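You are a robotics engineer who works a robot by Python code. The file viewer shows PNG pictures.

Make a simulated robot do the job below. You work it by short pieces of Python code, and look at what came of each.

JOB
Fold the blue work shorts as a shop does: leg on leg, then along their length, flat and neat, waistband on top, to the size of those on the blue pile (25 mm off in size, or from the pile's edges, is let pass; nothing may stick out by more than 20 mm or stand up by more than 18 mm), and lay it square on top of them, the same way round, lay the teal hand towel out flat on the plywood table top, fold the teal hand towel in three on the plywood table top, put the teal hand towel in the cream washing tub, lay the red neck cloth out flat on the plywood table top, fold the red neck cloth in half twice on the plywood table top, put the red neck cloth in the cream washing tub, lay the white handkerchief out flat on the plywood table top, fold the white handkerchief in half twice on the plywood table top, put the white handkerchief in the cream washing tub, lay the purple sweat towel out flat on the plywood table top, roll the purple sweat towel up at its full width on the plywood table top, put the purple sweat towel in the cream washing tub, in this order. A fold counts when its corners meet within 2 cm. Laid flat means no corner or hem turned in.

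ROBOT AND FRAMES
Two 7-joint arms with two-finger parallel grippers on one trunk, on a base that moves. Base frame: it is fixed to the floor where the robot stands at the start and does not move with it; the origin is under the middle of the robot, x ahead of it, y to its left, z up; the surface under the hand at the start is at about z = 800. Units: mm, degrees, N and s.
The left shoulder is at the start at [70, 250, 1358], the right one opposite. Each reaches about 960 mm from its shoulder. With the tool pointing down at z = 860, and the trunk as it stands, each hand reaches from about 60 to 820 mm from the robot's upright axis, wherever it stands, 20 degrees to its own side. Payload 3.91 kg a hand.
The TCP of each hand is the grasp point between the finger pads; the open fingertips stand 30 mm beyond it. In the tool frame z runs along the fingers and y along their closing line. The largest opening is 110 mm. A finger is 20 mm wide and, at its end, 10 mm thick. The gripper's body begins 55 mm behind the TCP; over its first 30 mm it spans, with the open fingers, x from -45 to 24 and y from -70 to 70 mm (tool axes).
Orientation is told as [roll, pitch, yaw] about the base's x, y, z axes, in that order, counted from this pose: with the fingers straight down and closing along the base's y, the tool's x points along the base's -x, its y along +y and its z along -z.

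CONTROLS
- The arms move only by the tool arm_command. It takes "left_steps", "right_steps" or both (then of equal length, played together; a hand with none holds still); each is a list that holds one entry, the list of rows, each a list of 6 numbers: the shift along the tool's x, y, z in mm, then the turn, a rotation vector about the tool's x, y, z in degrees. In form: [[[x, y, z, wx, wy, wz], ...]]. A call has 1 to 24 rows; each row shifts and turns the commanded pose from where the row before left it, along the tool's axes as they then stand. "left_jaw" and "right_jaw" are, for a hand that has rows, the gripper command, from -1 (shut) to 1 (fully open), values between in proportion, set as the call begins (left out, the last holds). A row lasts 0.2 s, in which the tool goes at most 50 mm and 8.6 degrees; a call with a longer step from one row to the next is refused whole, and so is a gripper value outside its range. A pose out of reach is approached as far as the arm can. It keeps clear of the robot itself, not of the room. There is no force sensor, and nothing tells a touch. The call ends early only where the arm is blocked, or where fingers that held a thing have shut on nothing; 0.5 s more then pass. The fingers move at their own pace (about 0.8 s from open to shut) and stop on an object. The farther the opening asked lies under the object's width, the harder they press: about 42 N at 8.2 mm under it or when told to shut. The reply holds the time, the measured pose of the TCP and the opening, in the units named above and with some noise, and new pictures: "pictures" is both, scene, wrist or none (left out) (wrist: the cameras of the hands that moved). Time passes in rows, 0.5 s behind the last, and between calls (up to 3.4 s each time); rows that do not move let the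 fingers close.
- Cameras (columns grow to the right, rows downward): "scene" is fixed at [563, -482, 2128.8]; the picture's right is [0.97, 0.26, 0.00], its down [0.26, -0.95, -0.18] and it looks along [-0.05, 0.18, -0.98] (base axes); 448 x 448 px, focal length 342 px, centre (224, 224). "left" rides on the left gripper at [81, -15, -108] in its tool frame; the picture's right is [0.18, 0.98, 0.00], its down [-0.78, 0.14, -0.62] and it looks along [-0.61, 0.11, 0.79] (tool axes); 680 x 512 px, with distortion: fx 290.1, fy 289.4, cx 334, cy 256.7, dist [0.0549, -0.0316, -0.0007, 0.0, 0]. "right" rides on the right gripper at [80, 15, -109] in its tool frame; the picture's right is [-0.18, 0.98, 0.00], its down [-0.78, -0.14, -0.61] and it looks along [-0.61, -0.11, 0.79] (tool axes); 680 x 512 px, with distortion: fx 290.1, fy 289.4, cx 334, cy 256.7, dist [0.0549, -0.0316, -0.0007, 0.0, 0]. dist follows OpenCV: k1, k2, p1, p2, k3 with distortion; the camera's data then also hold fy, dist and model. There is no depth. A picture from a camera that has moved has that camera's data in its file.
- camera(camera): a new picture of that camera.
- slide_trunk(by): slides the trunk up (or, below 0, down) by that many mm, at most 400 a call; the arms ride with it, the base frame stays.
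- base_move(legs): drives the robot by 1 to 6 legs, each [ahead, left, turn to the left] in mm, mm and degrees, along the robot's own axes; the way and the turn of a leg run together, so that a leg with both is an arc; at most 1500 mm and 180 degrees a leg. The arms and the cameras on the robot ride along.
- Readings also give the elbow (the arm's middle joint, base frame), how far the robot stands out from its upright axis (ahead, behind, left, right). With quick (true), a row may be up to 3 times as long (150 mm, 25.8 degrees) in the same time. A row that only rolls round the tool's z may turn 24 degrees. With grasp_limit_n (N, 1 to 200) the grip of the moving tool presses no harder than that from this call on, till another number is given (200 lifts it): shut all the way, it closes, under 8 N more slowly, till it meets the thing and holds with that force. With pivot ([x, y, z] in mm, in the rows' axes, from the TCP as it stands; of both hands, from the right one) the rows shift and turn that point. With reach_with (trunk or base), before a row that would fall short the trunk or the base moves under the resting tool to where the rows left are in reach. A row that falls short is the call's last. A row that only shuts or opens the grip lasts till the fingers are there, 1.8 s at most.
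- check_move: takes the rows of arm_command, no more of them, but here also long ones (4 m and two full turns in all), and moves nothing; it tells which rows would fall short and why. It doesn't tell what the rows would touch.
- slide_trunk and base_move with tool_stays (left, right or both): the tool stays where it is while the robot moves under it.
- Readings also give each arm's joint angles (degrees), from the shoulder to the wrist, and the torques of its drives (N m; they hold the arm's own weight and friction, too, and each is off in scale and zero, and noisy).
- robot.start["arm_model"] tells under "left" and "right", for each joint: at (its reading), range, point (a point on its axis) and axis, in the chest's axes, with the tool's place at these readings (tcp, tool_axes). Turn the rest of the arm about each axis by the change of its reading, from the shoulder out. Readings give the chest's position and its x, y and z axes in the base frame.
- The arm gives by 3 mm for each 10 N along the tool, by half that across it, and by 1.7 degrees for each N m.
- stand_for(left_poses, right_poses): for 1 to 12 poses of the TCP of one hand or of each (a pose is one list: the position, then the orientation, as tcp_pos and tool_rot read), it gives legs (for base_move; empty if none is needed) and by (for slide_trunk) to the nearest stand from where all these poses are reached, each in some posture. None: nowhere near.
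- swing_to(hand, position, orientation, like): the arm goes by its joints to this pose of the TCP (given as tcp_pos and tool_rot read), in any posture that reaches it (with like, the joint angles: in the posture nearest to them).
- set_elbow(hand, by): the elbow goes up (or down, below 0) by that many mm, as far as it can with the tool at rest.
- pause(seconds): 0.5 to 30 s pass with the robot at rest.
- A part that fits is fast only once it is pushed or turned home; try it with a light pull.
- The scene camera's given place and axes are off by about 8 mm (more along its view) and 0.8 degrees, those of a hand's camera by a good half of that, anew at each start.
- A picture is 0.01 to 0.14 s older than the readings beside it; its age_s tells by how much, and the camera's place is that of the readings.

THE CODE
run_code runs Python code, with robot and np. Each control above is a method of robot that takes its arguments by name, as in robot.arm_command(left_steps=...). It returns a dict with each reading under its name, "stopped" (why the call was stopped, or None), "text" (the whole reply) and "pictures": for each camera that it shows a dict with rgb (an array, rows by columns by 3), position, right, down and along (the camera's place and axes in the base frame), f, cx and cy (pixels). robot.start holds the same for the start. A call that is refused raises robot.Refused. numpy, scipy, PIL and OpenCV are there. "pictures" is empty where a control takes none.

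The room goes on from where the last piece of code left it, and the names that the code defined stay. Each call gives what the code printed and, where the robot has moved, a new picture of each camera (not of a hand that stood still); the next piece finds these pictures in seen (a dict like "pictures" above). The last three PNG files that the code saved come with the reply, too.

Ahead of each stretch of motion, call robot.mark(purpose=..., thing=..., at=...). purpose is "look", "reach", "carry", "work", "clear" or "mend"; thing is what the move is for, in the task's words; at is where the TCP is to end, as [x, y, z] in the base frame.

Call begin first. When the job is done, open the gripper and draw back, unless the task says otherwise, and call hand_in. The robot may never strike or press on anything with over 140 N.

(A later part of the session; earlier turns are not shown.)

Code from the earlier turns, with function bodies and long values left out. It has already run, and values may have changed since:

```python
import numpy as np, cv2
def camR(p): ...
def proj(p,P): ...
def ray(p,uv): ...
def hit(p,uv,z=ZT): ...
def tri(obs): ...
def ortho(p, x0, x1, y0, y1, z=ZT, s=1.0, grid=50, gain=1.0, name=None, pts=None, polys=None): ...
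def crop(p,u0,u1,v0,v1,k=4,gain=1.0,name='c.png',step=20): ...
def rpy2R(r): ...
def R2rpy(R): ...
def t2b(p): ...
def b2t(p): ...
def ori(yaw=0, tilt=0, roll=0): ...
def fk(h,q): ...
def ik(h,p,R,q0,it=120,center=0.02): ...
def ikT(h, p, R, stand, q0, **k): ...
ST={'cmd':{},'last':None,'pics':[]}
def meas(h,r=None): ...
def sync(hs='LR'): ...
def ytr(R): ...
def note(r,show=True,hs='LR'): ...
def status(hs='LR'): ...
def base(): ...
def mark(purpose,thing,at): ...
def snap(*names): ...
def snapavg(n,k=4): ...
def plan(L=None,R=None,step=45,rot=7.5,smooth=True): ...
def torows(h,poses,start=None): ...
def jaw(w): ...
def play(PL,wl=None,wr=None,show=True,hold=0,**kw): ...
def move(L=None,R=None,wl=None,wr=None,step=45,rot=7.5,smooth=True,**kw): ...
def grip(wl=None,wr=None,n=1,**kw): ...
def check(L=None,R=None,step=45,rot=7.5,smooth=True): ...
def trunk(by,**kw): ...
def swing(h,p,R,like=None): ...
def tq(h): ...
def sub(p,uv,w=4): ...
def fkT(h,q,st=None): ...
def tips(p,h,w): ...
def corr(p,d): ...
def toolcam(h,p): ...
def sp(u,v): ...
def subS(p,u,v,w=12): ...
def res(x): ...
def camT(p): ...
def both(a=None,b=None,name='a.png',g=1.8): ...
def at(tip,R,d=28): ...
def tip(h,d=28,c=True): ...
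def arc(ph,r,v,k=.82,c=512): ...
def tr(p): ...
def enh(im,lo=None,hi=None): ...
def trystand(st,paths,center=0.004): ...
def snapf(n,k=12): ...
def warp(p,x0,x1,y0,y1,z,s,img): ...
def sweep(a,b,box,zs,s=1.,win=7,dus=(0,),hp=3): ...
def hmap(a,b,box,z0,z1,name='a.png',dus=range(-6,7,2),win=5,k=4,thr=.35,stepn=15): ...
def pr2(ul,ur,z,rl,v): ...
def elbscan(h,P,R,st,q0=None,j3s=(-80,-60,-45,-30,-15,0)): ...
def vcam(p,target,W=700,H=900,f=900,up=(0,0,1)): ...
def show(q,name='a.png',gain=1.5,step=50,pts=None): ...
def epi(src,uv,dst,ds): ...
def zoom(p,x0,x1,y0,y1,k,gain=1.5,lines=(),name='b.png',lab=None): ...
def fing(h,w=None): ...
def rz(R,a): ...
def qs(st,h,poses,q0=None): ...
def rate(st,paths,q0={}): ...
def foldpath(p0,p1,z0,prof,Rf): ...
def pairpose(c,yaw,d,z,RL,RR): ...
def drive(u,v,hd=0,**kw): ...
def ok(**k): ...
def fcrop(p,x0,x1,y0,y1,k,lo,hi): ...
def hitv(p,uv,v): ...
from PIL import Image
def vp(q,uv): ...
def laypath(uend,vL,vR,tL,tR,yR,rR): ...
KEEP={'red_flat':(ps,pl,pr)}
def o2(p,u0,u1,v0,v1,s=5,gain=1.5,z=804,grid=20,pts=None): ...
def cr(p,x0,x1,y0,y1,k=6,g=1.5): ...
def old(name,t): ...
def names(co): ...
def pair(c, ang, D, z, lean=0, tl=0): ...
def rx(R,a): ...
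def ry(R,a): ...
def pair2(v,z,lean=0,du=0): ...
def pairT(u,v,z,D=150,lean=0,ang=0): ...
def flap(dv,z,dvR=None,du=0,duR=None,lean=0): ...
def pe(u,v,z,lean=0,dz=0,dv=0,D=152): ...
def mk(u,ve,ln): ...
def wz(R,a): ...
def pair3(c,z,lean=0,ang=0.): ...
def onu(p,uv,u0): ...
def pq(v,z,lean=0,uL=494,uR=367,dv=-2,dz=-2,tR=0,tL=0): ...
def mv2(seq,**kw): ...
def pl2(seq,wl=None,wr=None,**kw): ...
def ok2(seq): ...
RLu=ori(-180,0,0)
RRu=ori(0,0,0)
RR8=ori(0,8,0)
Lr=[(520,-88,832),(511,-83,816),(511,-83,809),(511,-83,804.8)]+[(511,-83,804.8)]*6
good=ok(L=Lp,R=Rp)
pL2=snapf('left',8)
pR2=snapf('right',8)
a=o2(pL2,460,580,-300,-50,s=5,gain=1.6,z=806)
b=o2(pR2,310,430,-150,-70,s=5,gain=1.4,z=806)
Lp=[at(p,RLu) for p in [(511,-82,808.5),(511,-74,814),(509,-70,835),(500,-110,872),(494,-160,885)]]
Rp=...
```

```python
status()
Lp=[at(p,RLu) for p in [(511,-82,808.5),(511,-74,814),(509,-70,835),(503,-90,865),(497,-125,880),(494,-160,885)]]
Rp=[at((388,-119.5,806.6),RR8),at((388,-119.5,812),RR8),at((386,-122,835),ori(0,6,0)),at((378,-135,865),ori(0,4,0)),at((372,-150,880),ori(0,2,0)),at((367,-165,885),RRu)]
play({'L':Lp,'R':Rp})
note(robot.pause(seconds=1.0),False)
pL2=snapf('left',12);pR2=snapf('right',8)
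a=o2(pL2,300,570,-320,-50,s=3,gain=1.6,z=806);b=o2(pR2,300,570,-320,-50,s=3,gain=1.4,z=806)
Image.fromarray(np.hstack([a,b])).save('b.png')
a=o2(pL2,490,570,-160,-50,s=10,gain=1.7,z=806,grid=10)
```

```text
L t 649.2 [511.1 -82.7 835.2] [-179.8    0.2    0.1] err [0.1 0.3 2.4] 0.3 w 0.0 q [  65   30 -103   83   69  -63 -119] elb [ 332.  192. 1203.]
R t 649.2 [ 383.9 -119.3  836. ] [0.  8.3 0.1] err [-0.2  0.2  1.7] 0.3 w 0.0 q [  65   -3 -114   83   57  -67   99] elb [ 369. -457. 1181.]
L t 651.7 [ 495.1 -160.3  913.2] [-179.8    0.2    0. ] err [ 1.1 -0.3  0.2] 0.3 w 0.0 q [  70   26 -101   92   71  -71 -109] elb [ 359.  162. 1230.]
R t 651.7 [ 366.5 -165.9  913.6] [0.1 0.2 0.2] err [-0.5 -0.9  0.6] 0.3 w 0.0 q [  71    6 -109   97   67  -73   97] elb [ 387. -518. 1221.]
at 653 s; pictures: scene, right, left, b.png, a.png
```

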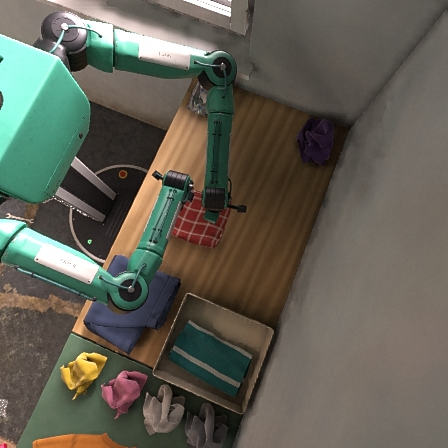

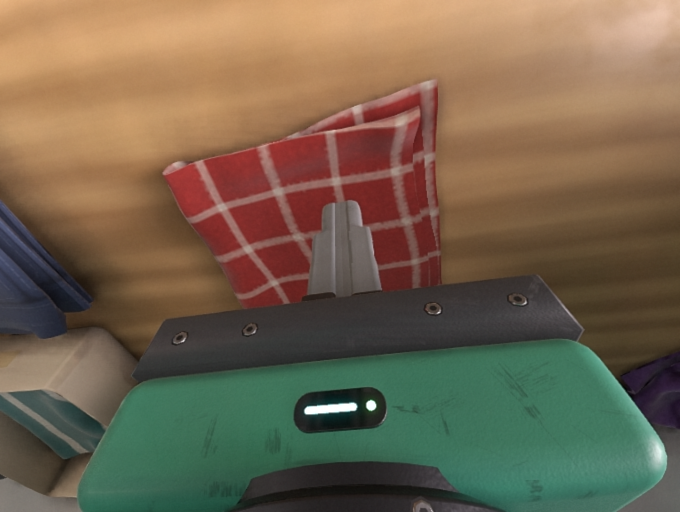

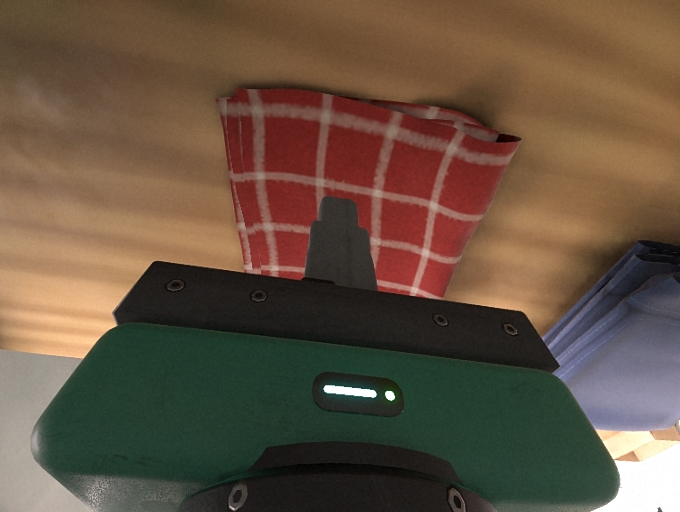

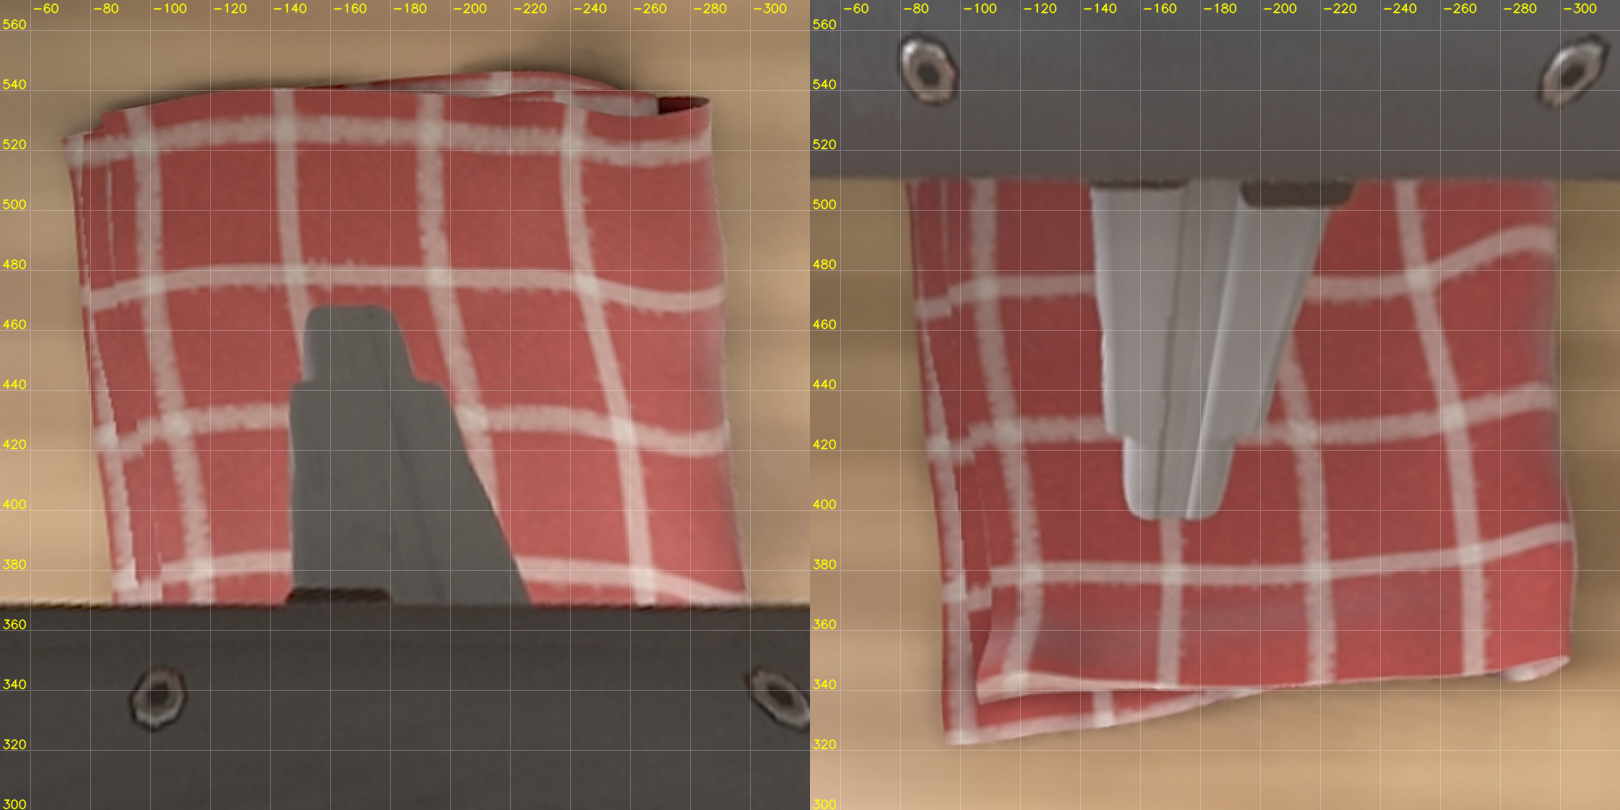

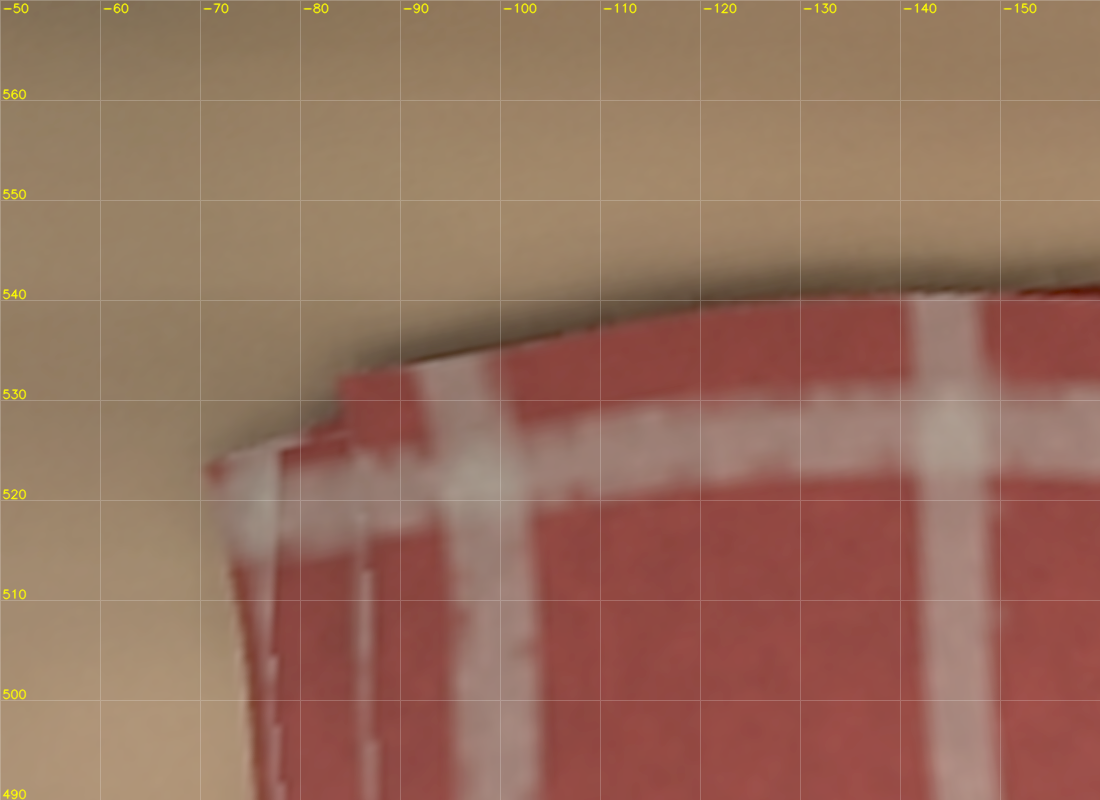

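```python
mark('work','red neck cloth',at((403,-119,806.5),RR8)[0])
Lr=[(500,-120,868),(508,-85,840),(511,-73,818),(511,-73,809),(511,-73,804.8)]+[(511,-73,804.8)]*4
Lp=[at(p,RLu) for p in Lr]
Rp=[at((385,-145,868),ori(0,3,0)),at((405,-125,840),ori(0,6,0)),at((413,-120,820),RR8),at((413,-120,811),RR8),at((413,-120,806.5),RR8),at((413,-120,806.5),RR8)]+[at((u,-120+dv,806.5),RR8) for u,dv in ((410,0.5),(407,1),(403.5,1.5))]
good=ok(L=Lp,R=Rp)
if good:
    play({'L':Lp,'R':Rp})
    pL2=snapf('left',8)
    a=o2(pL2,490,570,-160,-50,s=10,gain=1.7,z=806,grid=10)
```

```text
4 rows: every row is in reach
L t 655.1 [511.7 -73.6 835.2] [-179.9    0.2    0.2] err [ 0.7 -0.6  2.4] 0.3 w 0.0 q [  64   31 -103   83   69  -63 -120] elb [ 328.  198. 1202.]
R t 655.1 [ 399.5 -118.9  835.7] [0.1 8.3 0. ] err [-0.1 -0.4  1.5] 0.3 w 0.0 q [  65   -3 -113   80   58  -67   97] elb [ 368. -456. 1183.]
at 655 s; pictures: scene, right, left, a.png
```

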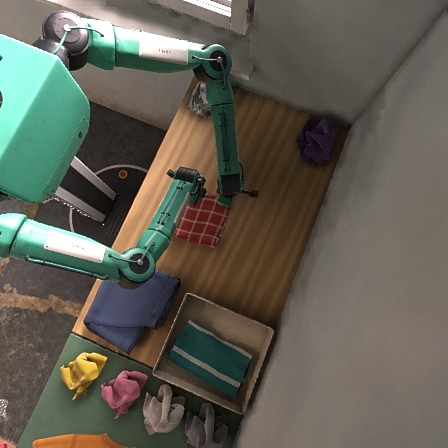

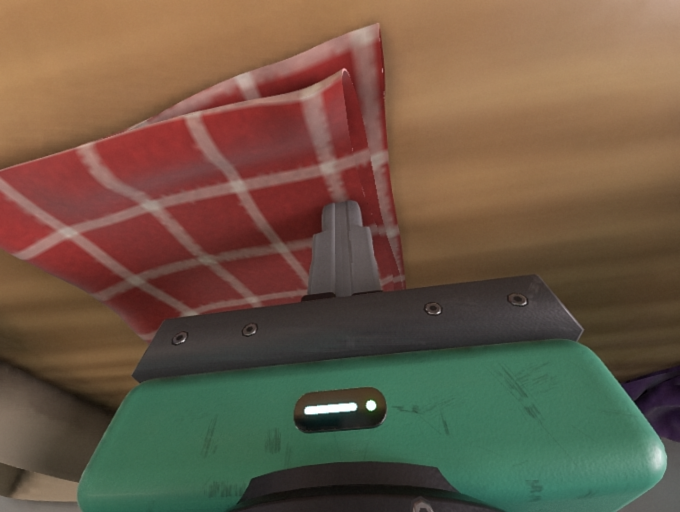

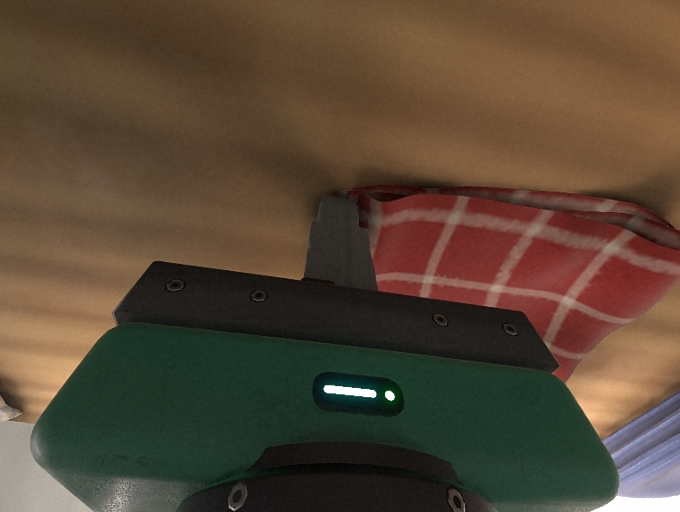

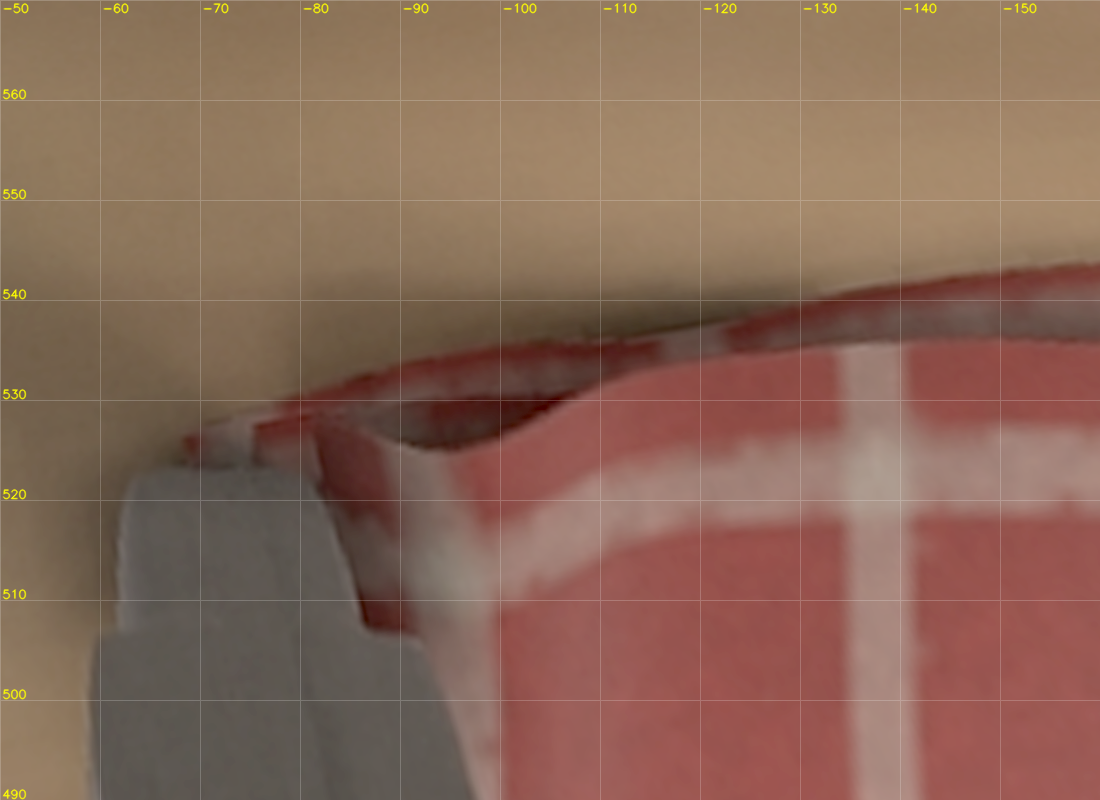

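```python
mark('clear','red neck cloth',at((510,-220,885),RLu)[0])
Lp=[at(p,RLu) for p in [(511,-72,808.5),(511,-64,814),(510,-60,835),(510,-80,865),(510,-120,885),(510,-165,890),(510,-205,890)]]
Rp=[at((403.5,-118.5,806.5),RR8),at((403.5,-118.5,812),RR8),at((402,-121,835),ori(0,6,0)),at((396,-135,865),ori(0,4,0)),at((390,-160,885),ori(0,2,0)),at((386,-190,890),RRu),at((384,-215,890),RRu)]
play({'L':Lp[:3],'R':Rp[:3]})
play({'L':Lp[3:],'R':Rp[3:]},wl=48,wr=48)
note(robot.pause(seconds=1.5),False)
pL2=snapf('left',12);pR2=snapf('right',8)
KEEP['red3_L']=pL2;KEEP['red3_R']=pR2
a=o2(pL2,300,570,-320,-50,s=3,gain=1.6,z=806);b=o2(pR2,300,570,-320,-50,s=3,gain=1.4,z=806)
Image.fromarray(np.hstack([a,b])).save('b.png')
a=o2(pL2,490,570,-160,-50,s=10,gain=1.7,z=806,grid=10)
```

```text
L t 656.3 [510.8 -59.9 862.9] [-179.8    0.2    0. ] err [ 0.8  0.1 -0.1] 0.3 w 0.0 q [  67   34 -103   88   70  -64 -120] elb [ 325.  216. 1222.]
R t 656.3 [ 398.9 -121.7  864.1] [-0.   6.2 -0.1] err [-0.2 -0.7  1.3] 0.2 w 0.0 q [  67   -1 -111   84   61  -69   96] elb [ 376. -466. 1196.]
L t 657.7 [ 510.3 -204.4  918.2] [179.8   0.3   0.2] err [0.3 0.6 0.2] 0.4 w 47.7 q [  70   20 -100   86   72  -73 -110] elb [ 372.  121. 1226.]
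R t 657.7 [ 383.2 -215.7  918.5] [0.1 0.4 0.2] err [-0.8 -0.7  0.5] 0.5 w 48.3 q [  73   13 -109  101   67  -71   94] elb [ 384. -567. 1234.]
at 659 s; pictures: scene, right, left, b.png, a.png
```

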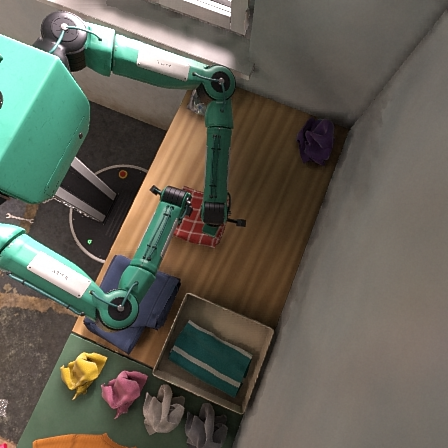

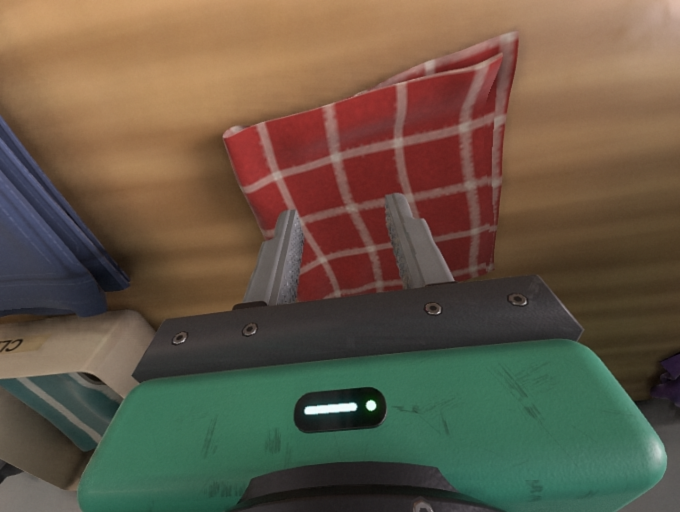

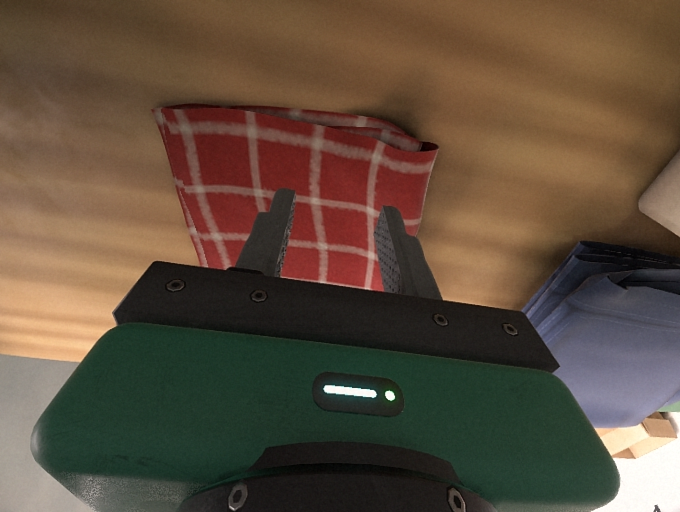

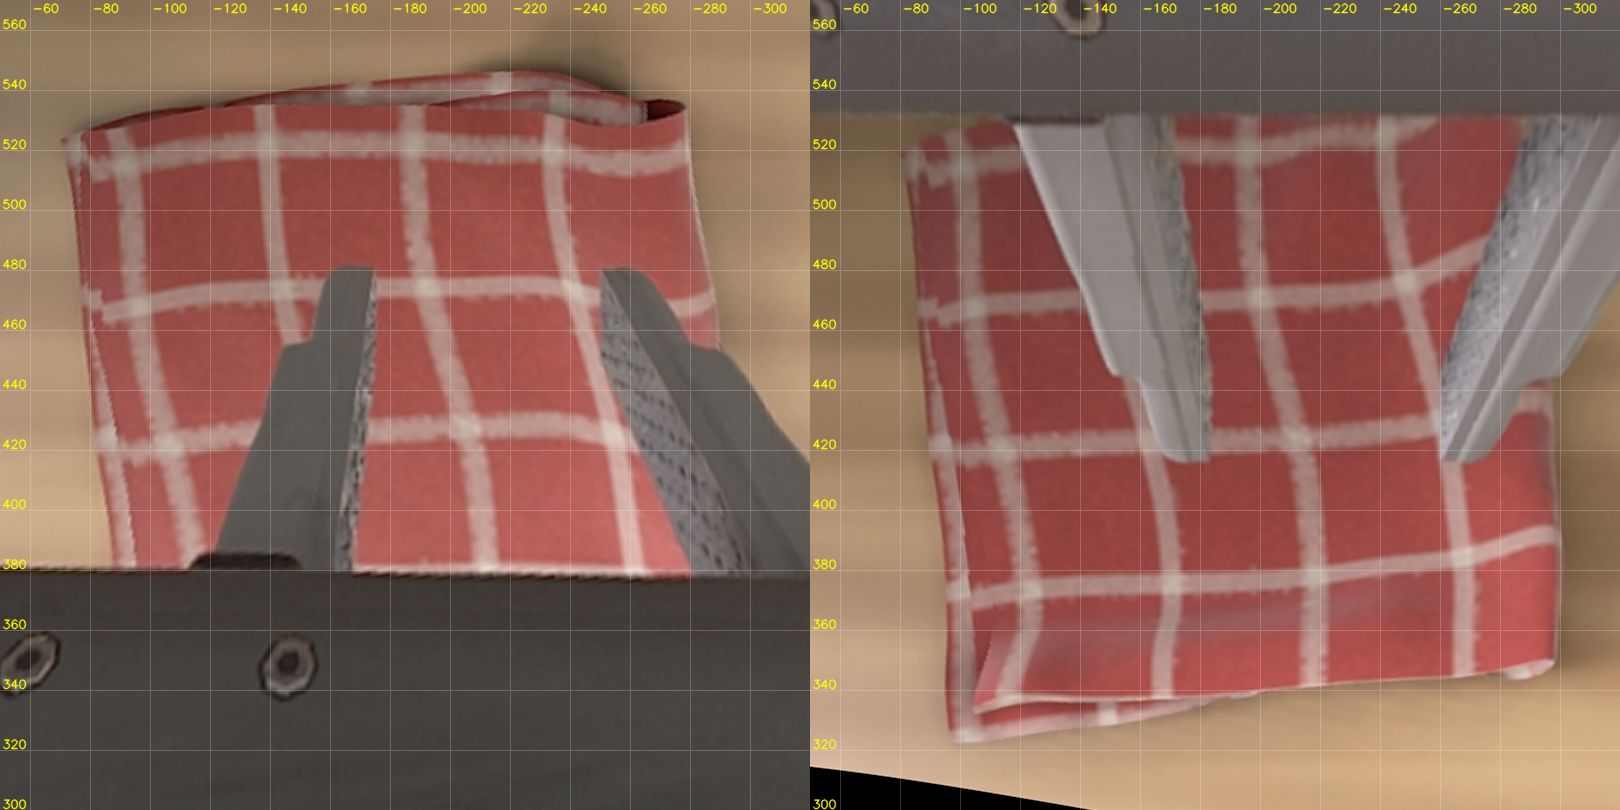

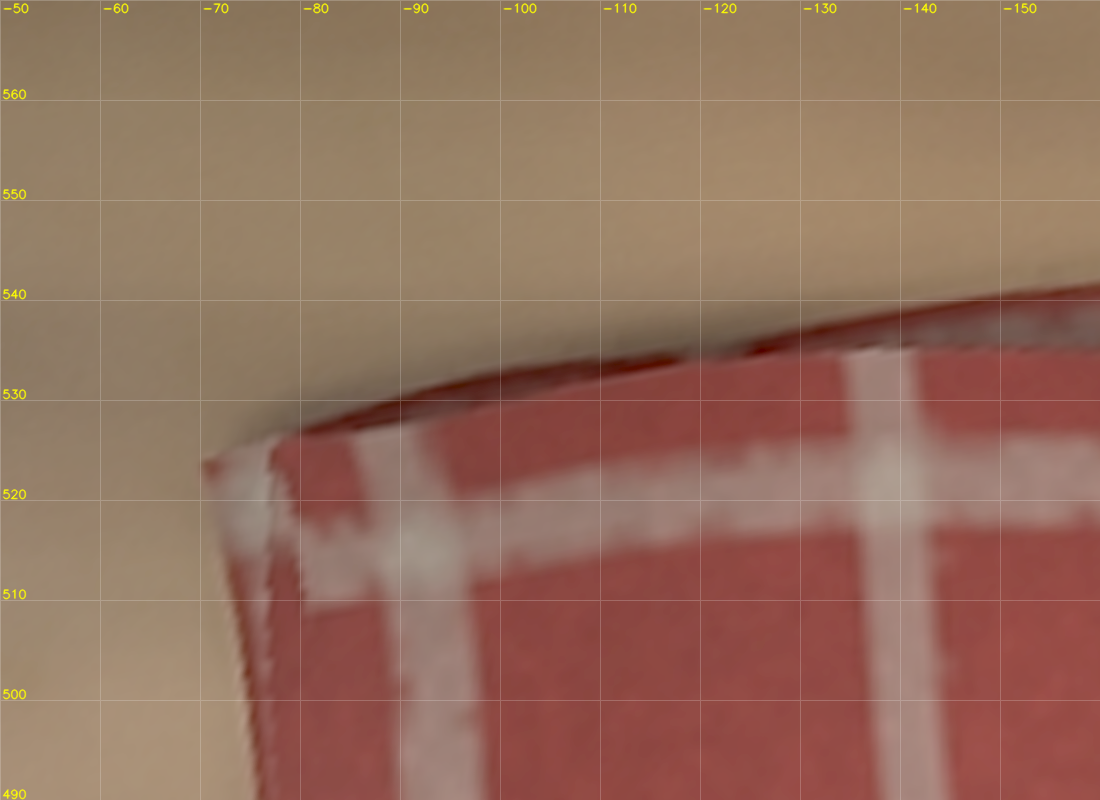

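```python
def tubpath(uL=708,uR=583,tL=0,tR=0):
    S=[(-520,1075,0),(-520,1000,0),(-590,985,5),(-640,962,8),(-690,905,8),(-735,840,8),(-735,900,0)]
    P_=[pq(v,z,l,uL=uL,uR=uR,tL=tL,tR=tR) for v,z,l in S]
    return {'L':[p[0] for p in P_],'R':[p[1] for p in P_]}
for st in [(-45,-480,-20,1357),(-45,-480,-20,1262),(-30,-470,-30,1357),(-30,-470,-30,1300),(-30,-470,-30,1262),(-40,-520,-20,1280),(-40,-500,-30,1300),(-30,-470,-40,1300)]:
    for tL,tR in ((0,0),(-6,6)):
        print(st,tL,tR,rate(st,tubpath(tL=tL,tR=tR)))
for n,o in dict().items(): print(n,tri(o))
pS=snapf('scene');ortho(pS,480,880,-820,-440,z=822,s=2.5,gain=1.6,grid=20,name='a.png')
```

```text
(-45, -480, -20, 1357)  | L e62 j2 -17..30 j4 2..69 j6 85 j7 -141..-120 elb v-514..-214 u383..501 z1206 | R e0 j2 -10..9 j4 49..63 j6 84 j7 21..49 elb v-905..-780 u254..330 z1170
(-45, -480, -20, 1357) 0 0 None
(-45, -480, -20, 1357)  | L e48 j2 -18..32 j4 2..75 j6 82 j7 -138..-116 elb v-519..-201 u378..499 z1204 | R e0 j2 -7..12 j4 56..69 j6 80 j7 26..54 elb v-923..-799 u238..328 z1163
(-45, -480, -20, 1357) -6 6 None
(-45, -480, -20, 1262)  | L e36 j2 -16..30 j4 2..70 j6 91 j7 -141..-120 elb v-519..-212 u409..504 z1155 | R e0 j2 -9..13 j4 60..69 j6 89 j7 28..50 elb v-932..-792 u260..331 z1131
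(-45, -480, -20, 1262) 0 0 None
(-45, -480, -20, 1262)  | L e114 j2 -23..32 j4 2..75 j6 88 j7 -164..-115 elb v-554..-199 u381..505 z1156 | R e0 j2 -6..16 j4 67..75 j6 85 j7 32..54 elb v-950..-809 u246..328 z1126
(-45, -480, -20, 1262) -6 6 None
(-30, -470, -30, 1357)  | L e301 j2 -23..46 j4 2..83 j6 84 j7 -172..-112 elb v-618..-190 u378..548 z1202 | R e0 j2 -22..-3 j4 36..54 j6 85 j7 12..43 elb v-863..-749 u239..302 z1172
(-30, -470, -30, 1357) 0 0 None
(-30, -470, -30, 1357)  | L e1169 j2 -23..48 j4 2..88 j6 99 j7 -172..-107 elb v-542..-181 u122..548 z1202 | R e0 j2 -18..0 j4 46..61 j6 81 j7 18..48 elb v-886..-772 u221..299 z1162
(-30, -470, -30, 1357) -6 6 None
(-30, -470, -30, 1300)  | L e0 j2 -4..47 j4 11..84 j6 88 j7 -131..-111 elb v-521..-188 u454..553 z1171 | R e0 j2 -21..-1 j4 46..58 j6 88 j7 18..44 elb v-886..-759 u240..303 z1144
(-30, -470, -30, 1300) 0 0 None
(-30, -470, -30, 1300)  | L e0 j2 3..48 j4 29..88 j6 86 j7 -119..-107 elb v-475..-178 u483..553 z1166 | R e0 j2 -18..2 j4 55..65 j6 84 j7 23..48 elb v-907..-781 u224..300 z1136
(-30, -470, -30, 1300) -6 6 None
(-30, -470, -30, 1262)  | L e0 j2 2..47 j4 26..83 j6 91 j7 -124..-111 elb v-484..-188 u486..555 z1151 | R e0 j2 -20..0 j4 51..60 j6 90 j7 21..43 elb v-896..-763 u242..303 z1128
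(-30, -470, -30, 1262) 0 0 None
(-30, -470, -30, 1262)  | L e0 j2 6..48 j4 37..88 j6 89 j7 -116..-107 elb v-459..-179 u500..555 z1151 | R e0 j2 -17..3 j4 59..67 j6 85 j7 26..48 elb v-916..-784 u227..300 z1122
(-30, -470, -30, 1262) -6 6 None
(-40, -520, -20, 1280)  | L e165 j2 -23..36 j4 2..75 j6 90 j7 -172..-119 elb v-594..-213 u387..510 z1165 | R e0 j2 -14..9 j4 57..68 j6 88 j7 31..52 elb v-950..-798 u271..339 z1136
(-40, -520, -20, 1280) 0 0 None
(-40, -520, -20, 1280)  | L e0 j2 -9..38 j4 16..80 j6 87 j7 -130..-114 elb v-516..-201 u430..509 z1159 | R e0 j2 -11..12 j4 64..74 j6 85 j7 36..56 elb v-968..-816 u259..338 z1130
(-40, -520, -20, 1280) -6 6 None
(-40, -500, -30, 1300)  | L e0 j2 4..50 j4 26..84 j6 89 j7 -126..-113 elb v-497..-196 u478..542 z1168 | R e48 j2 -23..-5 j4 43..54 j6 89 j7 19..42 elb v-889..-777 u241..295 z1143
(-40, -500, -30, 1300) 0 0 None
(-40, -500, -30, 1300)  | L e0 j2 8..51 j4 37..89 j6 86 j7 -118..-109 elb v-470..-186 u491..542 z1167 | R e5 j2 -23..-1 j4 52..61 j6 84 j7 24..47 elb v-912..-777 u226..295 z1135
(-40, -500, -30, 1300) -6 6 None
(-30, -470, -40, 1300)  | L e0 j2 21..63 j4 44..92 j6 89 j7 -114..-106 elb v-456..-180 u539..581 z1171 | R e145 j2 -23..-18 j4 21..43 j6 89 j7 4..36 elb v-819..-787 u227..251 z1156
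(-30, -470, -40, 1300) 0 0 None
(-30, -470, -40, 1300)  | L e0 j2 23..64 j4 51..97 j6 87 j7 -108..-102 elb v-443..-173 u544..581 z1171 | R e107 j2 -23..-13 j4 37..52 j6 85 j7 12..41 elb v-852..-799 u206..251 z1140
(-30, -470, -40, 1300) -6 6 None
at 659 s; pictures: a.png
```

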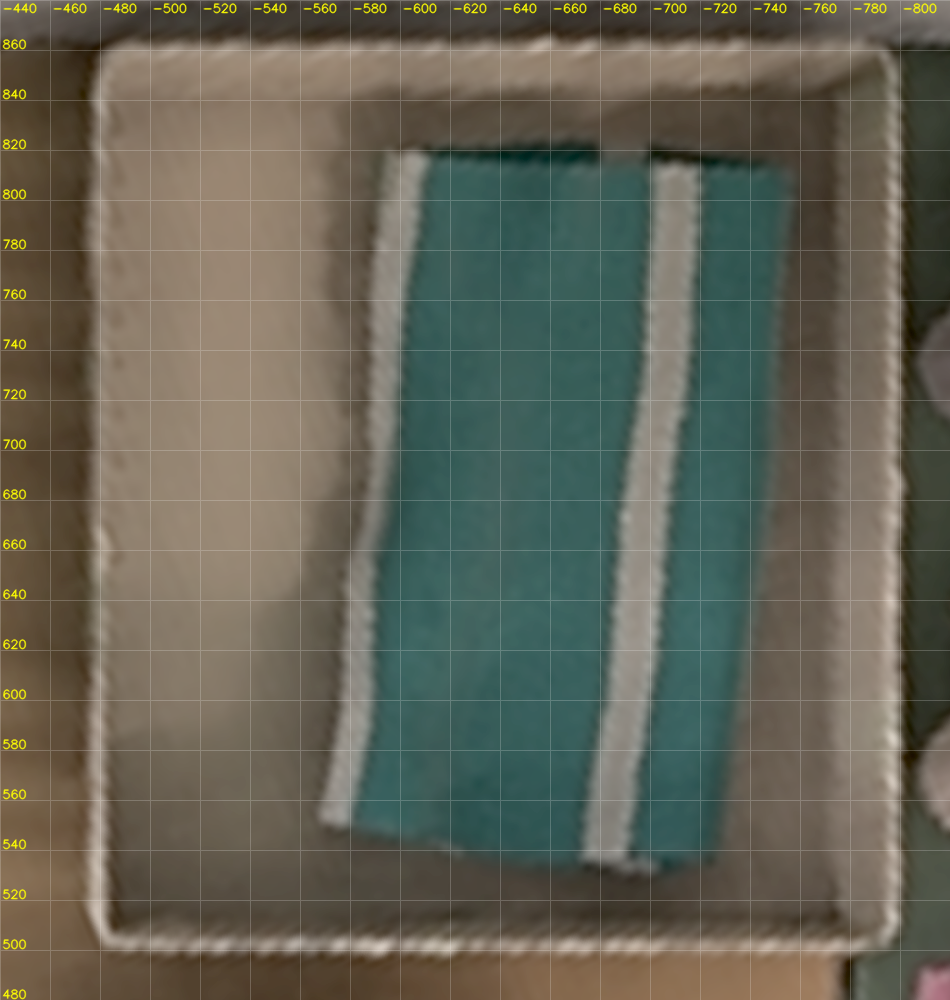

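```python
def carry(tL=-5,tR=5):
    S=[(510,-270,880,32),(510,-285,840,45),(510,-250,815,45),(530,-275,900,42),(580,-370,1010,28),(650,-450,1085,12),(708,-520,1075,3),(708,-520,1000,3),(708,-590,985,5),(708,-640,962,8),(708,-690,905,8),(708,-735,840,8),(708,-735,900,0)]
    P_=[pq(v,z,l,uL=u,uR=u-125,tL=tL,tR=tR) for u,v,z,l in S]
    return {'L':[p[0] for p in P_],'R':[p[1] for p in P_]}
for st in [(-30,-470,-30,1262),(-30,-440,-28,1262),(-30,-420,-28,1240),(-30,-400,-28,1220),(-30,-450,-24,1262),(-25,-420,-25,1220),(-25,-380,-30,1240),(-25,-350,-33,1240),(-25,-470,-22,1240)]:
    rate(st,carry())
```

```text
(-30, -470, -30, 1262)  | L e0 j2 5..68 j4 35..123 j6 107 j7 -117..-85 elb v-462..-47 u472..555 z1151 | R e0 j2 -20..3 j4 58..86 j6 85 j7 25..74 elb v-913..-725 u178..299 z969
(-30, -440, -28, 1262)  | L e1 j2 -12..61 j4 5..120 j6 106 j7 -131..-83 elb v-517..-46 u428..549 z1154 | R e0 j2 -14..8 j4 60..90 j6 85 j7 23..76 elb v-906..-730 u187..301 z972
(-30, -420, -28, 1240)  | L e199 j2 -23..58 j4 2..121 j6 106 j7 -172..-81 elb v-554..-42 u385..547 z1145 | R e0 j2 -11..10 j4 61..92 j6 86 j7 22..77 elb v-899..-734 u195..297 z962
(-30, -400, -28, 1220)  | L e136 j2 -23..55 j4 2..121 j6 106 j7 -160..-80 elb v-534..-39 u384..548 z1135 | R e0 j2 -9..12 j4 62..95 j6 87 j7 21..78 elb v-891..-737 u202..292 z955
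(-30, -450, -24, 1262)  | L e155 j2 -23..56 j4 2..118 j6 105 j7 -172..-85 elb v-554..-46 u392..535 z1155 | R e0 j2 -12..13 j4 65..93 j6 85 j7 28..79 elb v-928..-740 u207..318 z973
(-25, -420, -25, 1220)  | L e109 j2 -23..54 j4 2..121 j6 105 j7 -160..-81 elb v-532..-39 u395..542 z1135 | R e0 j2 -9..16 j4 68..96 j6 87 j7 26..82 elb v-919..-746 u222..311 z953
(-25, -380, -30, 1240)  | L e145 j2 -23..55 j4 2..120 j6 105 j7 -156..-78 elb v-528..-44 u383..560 z1145 | R e0 j2 -8..10 j4 57..95 j6 86 j7 17..75 elb v-870..-728 u183..284 z964
(-25, -350, -33, 1240)  | L e32 j2 -14..54 j4 2..119 j6 105 j7 -129..-76 elb v-478..-46 u417..570 z1146 | R e0 j2 -7..7 j4 50..96 j6 86 j7 10..71 elb v-834..-716 u164..266 z966
(-25, -470, -22, 1240)  | L e0 j2 -16..57 j4 7..120 j6 106 j7 -132..-86 elb v-521..-43 u424..533 z1143 | R e0 j2 -13..16 j4 71..94 j6 86 j7 33..84 elb v-955..-750 u231..335 z960
at 659 s; pictures: none, as the robot has not moved
```

```python
def pq(v,z,lean=0,uL=510,uR=None,dv=-8,dz=-2,tR=5,tL=-5):
    if uR is None: uR=uL-128
    return at((uL,v,z),rx(ori(-180,tL,0),lean)),at((uR,v+dv,z+dz),rx(ori(0,tR,0),lean))
s=[(-268,885,30)]
good=ok2(s)
if good:
    mark('reach','red neck cloth',pq(*s[0])[0][0])
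    mv2(s,wl=30,wr=30)
    pL3=snapf('left',8);pR3=snapf('right',8)
    drive(-30,-465,-30,tool_stays='both')
```

```text
5 rows: every row is in reach
L t 661.4 [ 508.4 -282.8  909.2] [179.8  -4.5 -30.1] err [ 0.8 -0.8  0. ] 0.4 w 29.4 q [  72   -6 -111   64   69  -94 -104] elb [ 387.  -56. 1230.]
R t 661.4 [ 379.3 -290.8  907.4] [-0.1  5.4 30. ] err [-0.3 -0.8  0.2] 0.5 w 30.1 q [  64   38 -106  113   53  -40   87] elb [ 302. -724. 1210.]
L t 666.3 [ 506.8 -283.1  909.5] [179.9  -5.1 -29.9] err [0. 0. 0.] 0.0 w 29.4 q [  76   53 -119  112   60  -87  -85] elb [ 498.  -72. 1284.]
R t 666.3 [ 378.2 -292.2  907.5] [ 0.1  5.4 30. ] err [0. 0. 0.] 0.0 w 30.1 q [  59  -13 -107   84   61  -48   80] elb [ 271. -738. 1156.]
base [ -26.  -439.7  -25.9 1357.5]
at 666 s; pictures: scene, right, left
```

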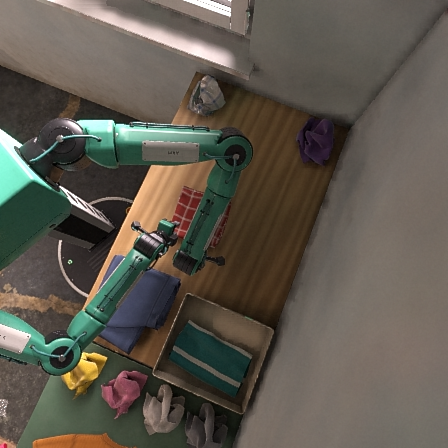

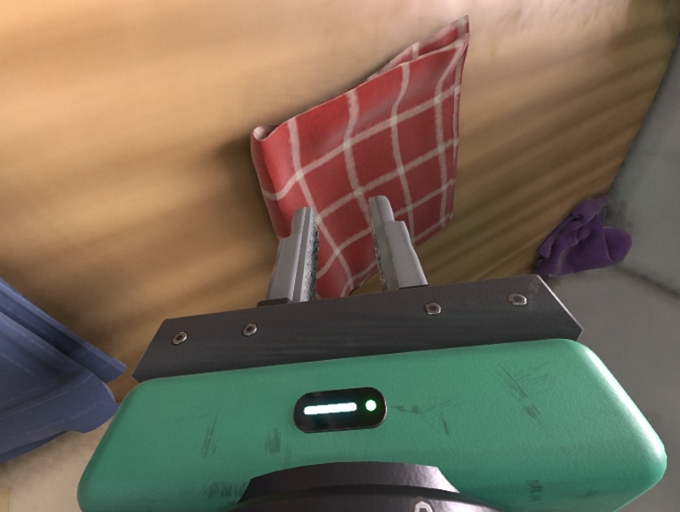

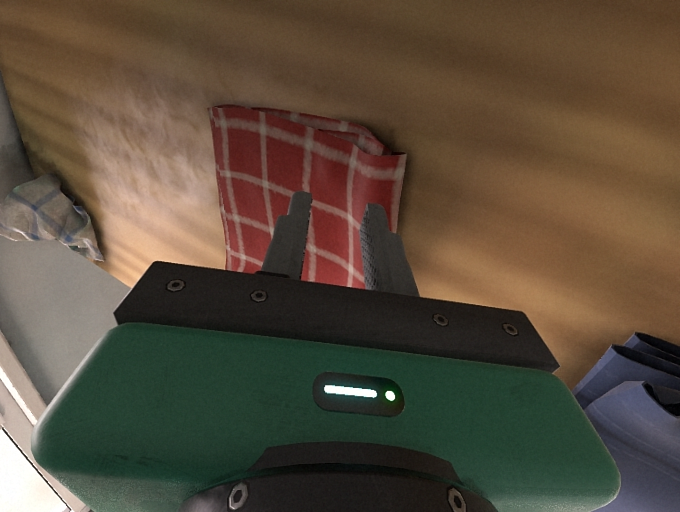

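```python
print(ST['last']['text'][:1800])
for ch in (1262,1230,1200):
    rate((-26,-439.7,-25.9,ch),carry())
    rate((-26,-439.7,-25.9,ch),carry(-10,10))
```

```text
t: 666.3
left_tcp_pos: [465.5, -346.8, 909.5]
left_tool_rot: [-30.0, 4.4, 169.9]
left_width: 29.4
left_joint angles: [75.5, 52.9, -119.4, 112.2, 60.2, -87.4, -85.0]
left_joint torques: [15.19, 3.45, 7.99, 2.37, -0.06, -0.73, 0.21]
left_elbow: [484.1, -135.9, 1283.9]
right_tcp_pos: [336.8, -339.1, 907.5]
right_tool_rot: [30.1, -4.7, -10.1]
right_width: 30.1
right_joint angles: [59.3, -13.2, -107.4, 83.9, 60.8, -48.1, 80.3]
right_joint torques: [25.23, -8.56, 7.35, 3.25, -0.15, 0.7, -0.05]
right_elbow: [172.1, -767.1, 1156.1]
trunk travel left (down, up): [-793.0, 147.0]
robot x, y, heading: [-83.2, -432.5, -33.4]
stands out: [520.0, 290.0, 640.0, 320.0]
chest position: [-79.3, -431.7, 1357.5]
chest axes: [[0.8373, -0.5468, -0.0034], [0.5467, 0.8373, -0.0021], [0.004, -0.0001, 1.0]]
cut short: leg 1
(-26, -439.7, -25.9, 1262)  | L e11 j2 -8..57 j4 17..119 j6 105 j7 -124..-83 elb v-481..-47 u450..545 z1153 | R e0 j2 -11..12 j4 63..93 j6 85 j7 25..78 elb v-921..-742 u199..310 z972
(-26, -439.7, -25.9, 1262)  | L e0 j2 -10..57 j4 16..122 j6 106 j7 -123..-81 elb v-488..-47 u443..546 z1150 | R e0 j2 -10..15 j4 68..97 j6 83 j7 28..84 elb v-934..-745 u190..306 z964
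(-26, -439.7, -25.9, 1230)  | L e1 j2 -14..58 j4 5..122 j6 106 j7 -131..-82 elb v-514..-42 u427..545 z1139 | R e0 j2 -11..13 j4 66..94 j6 86 j7 27..80 elb v-927..-749 u214..311 z956
(-26, -439.7, -25.9, 1230)  | L e0 j2 -5..58 j4 25..124 j6 107 j7 -119..-81 elb v-467..-41 u464..546 z1134 | R e0 j2 -11..16 j4 71..97 j6 84 j7 30..86 elb v-940..-751 u205..307 z947
(-26, -439.7, -25.9, 1200)  | L e0 j2 -8..59 j4 18..124 j6 107 j7 -125..-82 elb v-483..-37 u458..545 z1123 | R e0 j2 -12..14 j4 67..96 j6 87 j7 28..82 elb v-933..-754 u228..310 z943
(-26, -439.7, -25.9, 1200)  | L e0 j2 -3..59 j4 30..126 j6 108 j7 -117..-81 elb v-456..-36 u477..545 z1122 | R e0 j2 -11..17 j4 73..98 j6 85 j7 31..88 elb v-946..-756 u220..306 z934
at 666 s; pictures: none, as the robot has not moved
```

```python
pL4=snapf('left',8);pR4=snapf('right',8)
Image.fromarray(np.vstack([np.hstack([cr(pL2,330,460,100,230,5,1.9),cr(pL3,320,450,100,230,5,1.9)]),np.hstack([cr(pR2,200,330,100,230,5,1.4),cr(pR3,220,350,100,230,5,1.4)])])).save('b.png')
ims=[o2(p,320,560,-320,-200,s=3.3,gain=g,z=818) for p,g in((pL3,1.7),(pL4,1.7),(pR3,1.4),(pR4,1.4))]
Image.fromarray(np.hstack(ims)).save('a.png')
```

```text
at 666 s; pictures: b.png, a.png
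```

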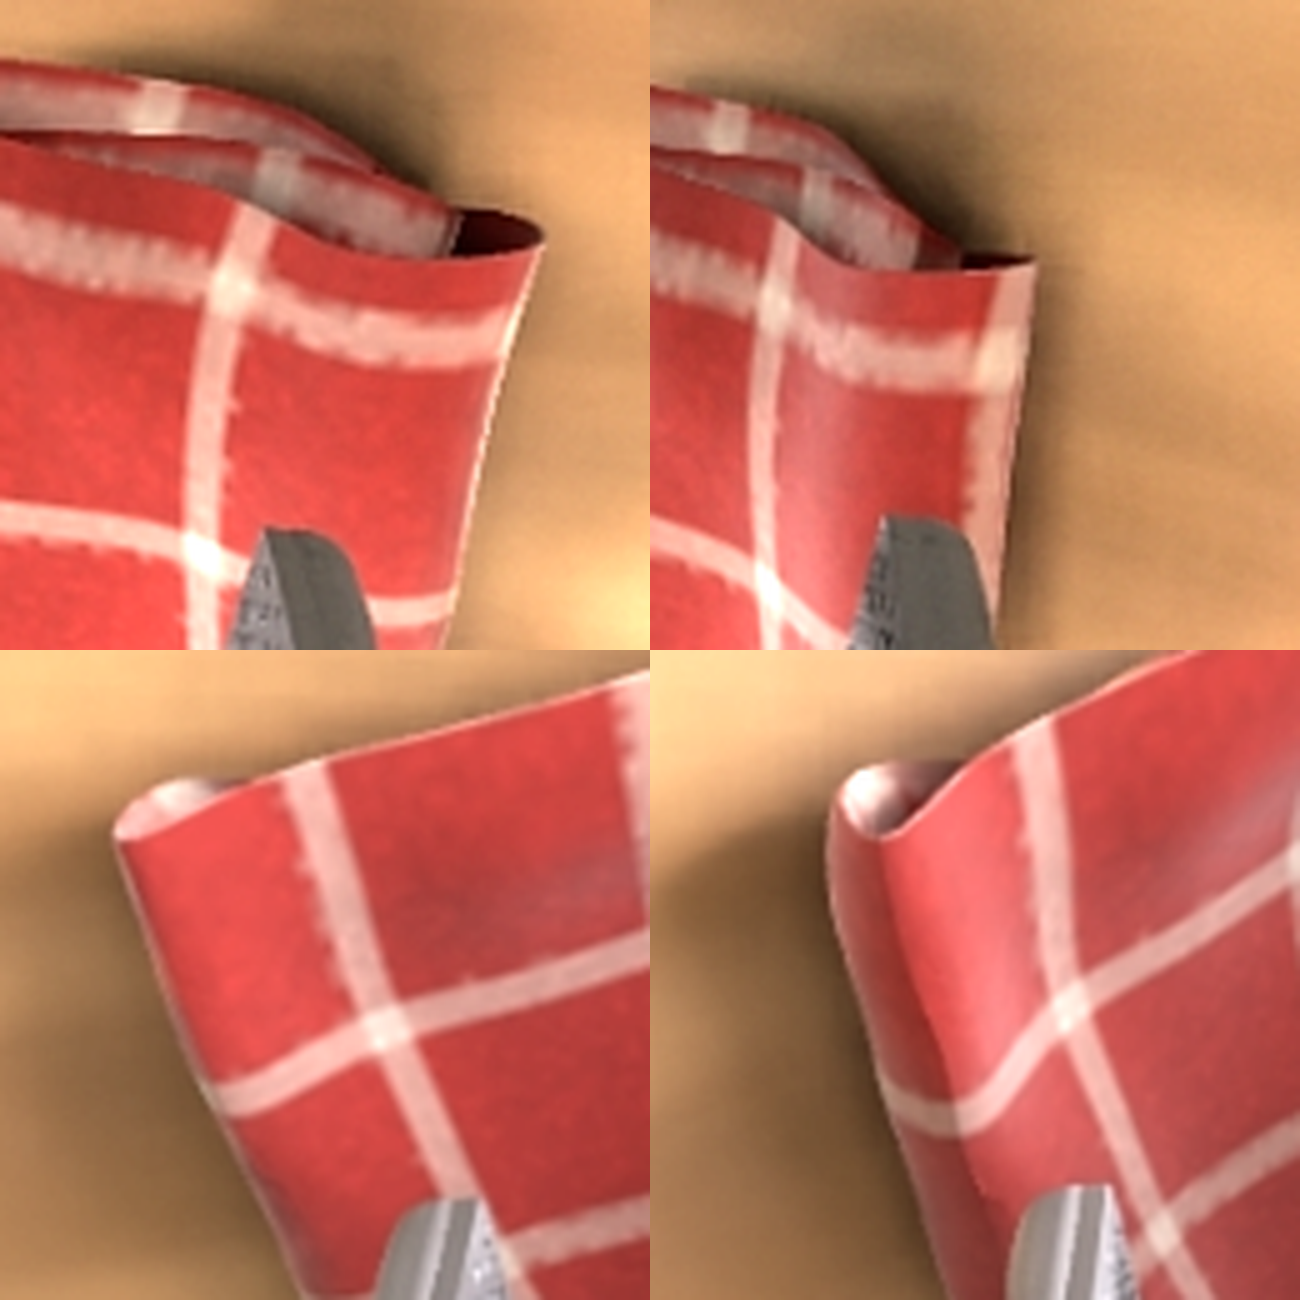

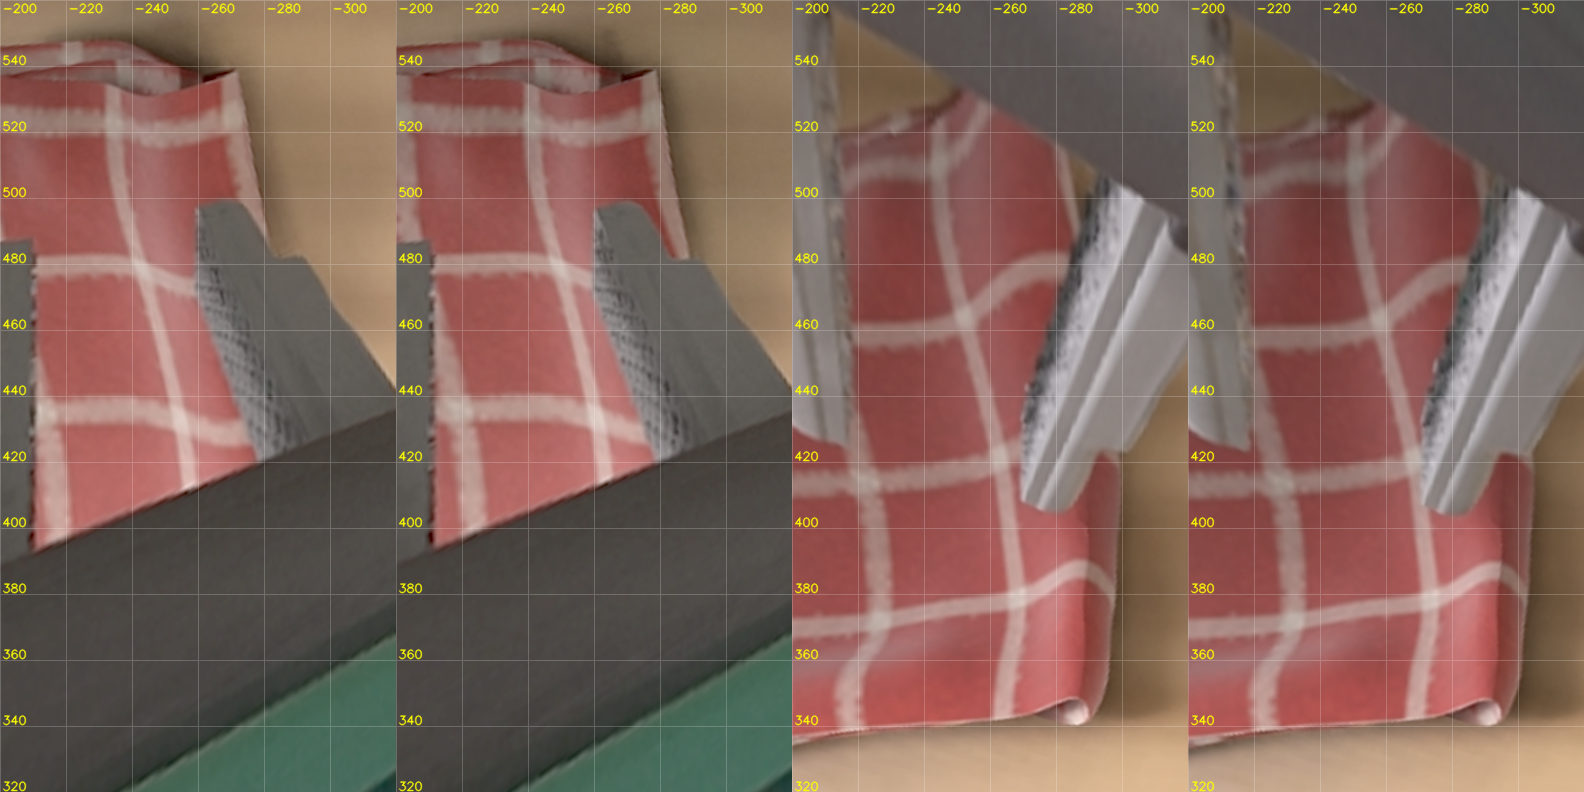

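```python
def Lz(a,b): return [(pL2,(330+a[0]/5,100+a[1]/5)),(pL3,(320+(b[0]-650)/5,100+b[1]/5))]
def Rz(a,b): return [(pR2,(200+a[0]/5,100+(a[1]-650)/5)),(pR3,(220+(b[0]-650)/5,100+(b[1]-650)/5))]
for n,o in dict(apex=Lz((543,238),(1036,260)),inner=Lz((462,213),(962,252)),E4=Lz((232,290),(775,305)),E42=Lz((203,555),(765,585)),sec4=Lz((285,150),(817,175)),th4=Lz((165,83),(732,102)),mid=Lz((510,335),(1000,360)),
   rcorner=Rz((118,838),(885,838)),r44=Rz((388,1030),(1070,1008)),rcrest=Rz((218,1098),(958,1118)),r4edge=Rz((305,763),(1035,720)),r43=Rz((505,1255),(1160,1245))).items(): print(n,tri(o))
```

```text
apex (array([ 538.7, -272.9,  821.4]), [0.6, 0.6])
inner (array([ 537.7, -261.6,  818. ]), [0.8, 0.8])
E4 (array([ 521.1, -233.1,  813.9]), [0.2, 0.2])
E42 (array([ 475.7, -240.6,  812.3]), [0.3, 0.3])
sec4 (array([ 540.8, -235.5,  813.1]), [0.6, 0.6])
th4 (array([ 545.8, -217.2,  808.4]), [0.2, 0.2])
mid (array([ 525.6, -272.7,  823.9]), [0.7, 0.7])
rcorner (array([ 345.2, -288.6,  828.2]), [0.2, 0.2])
r44 (array([ 382.9, -265.7,  811. ]), [0.2, 0.2])
rcrest (array([ 383.9, -290.5,  824.9]), [0.0, 0.0])
r4edge (array([ 341.9, -263.3,  819.5]), [0.1, 0.1])
r43 (array([ 430.4, -259.1,  806.4]), [1.4, 1.4])
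at 666 s; pictures: none, as the robot has not moved
```

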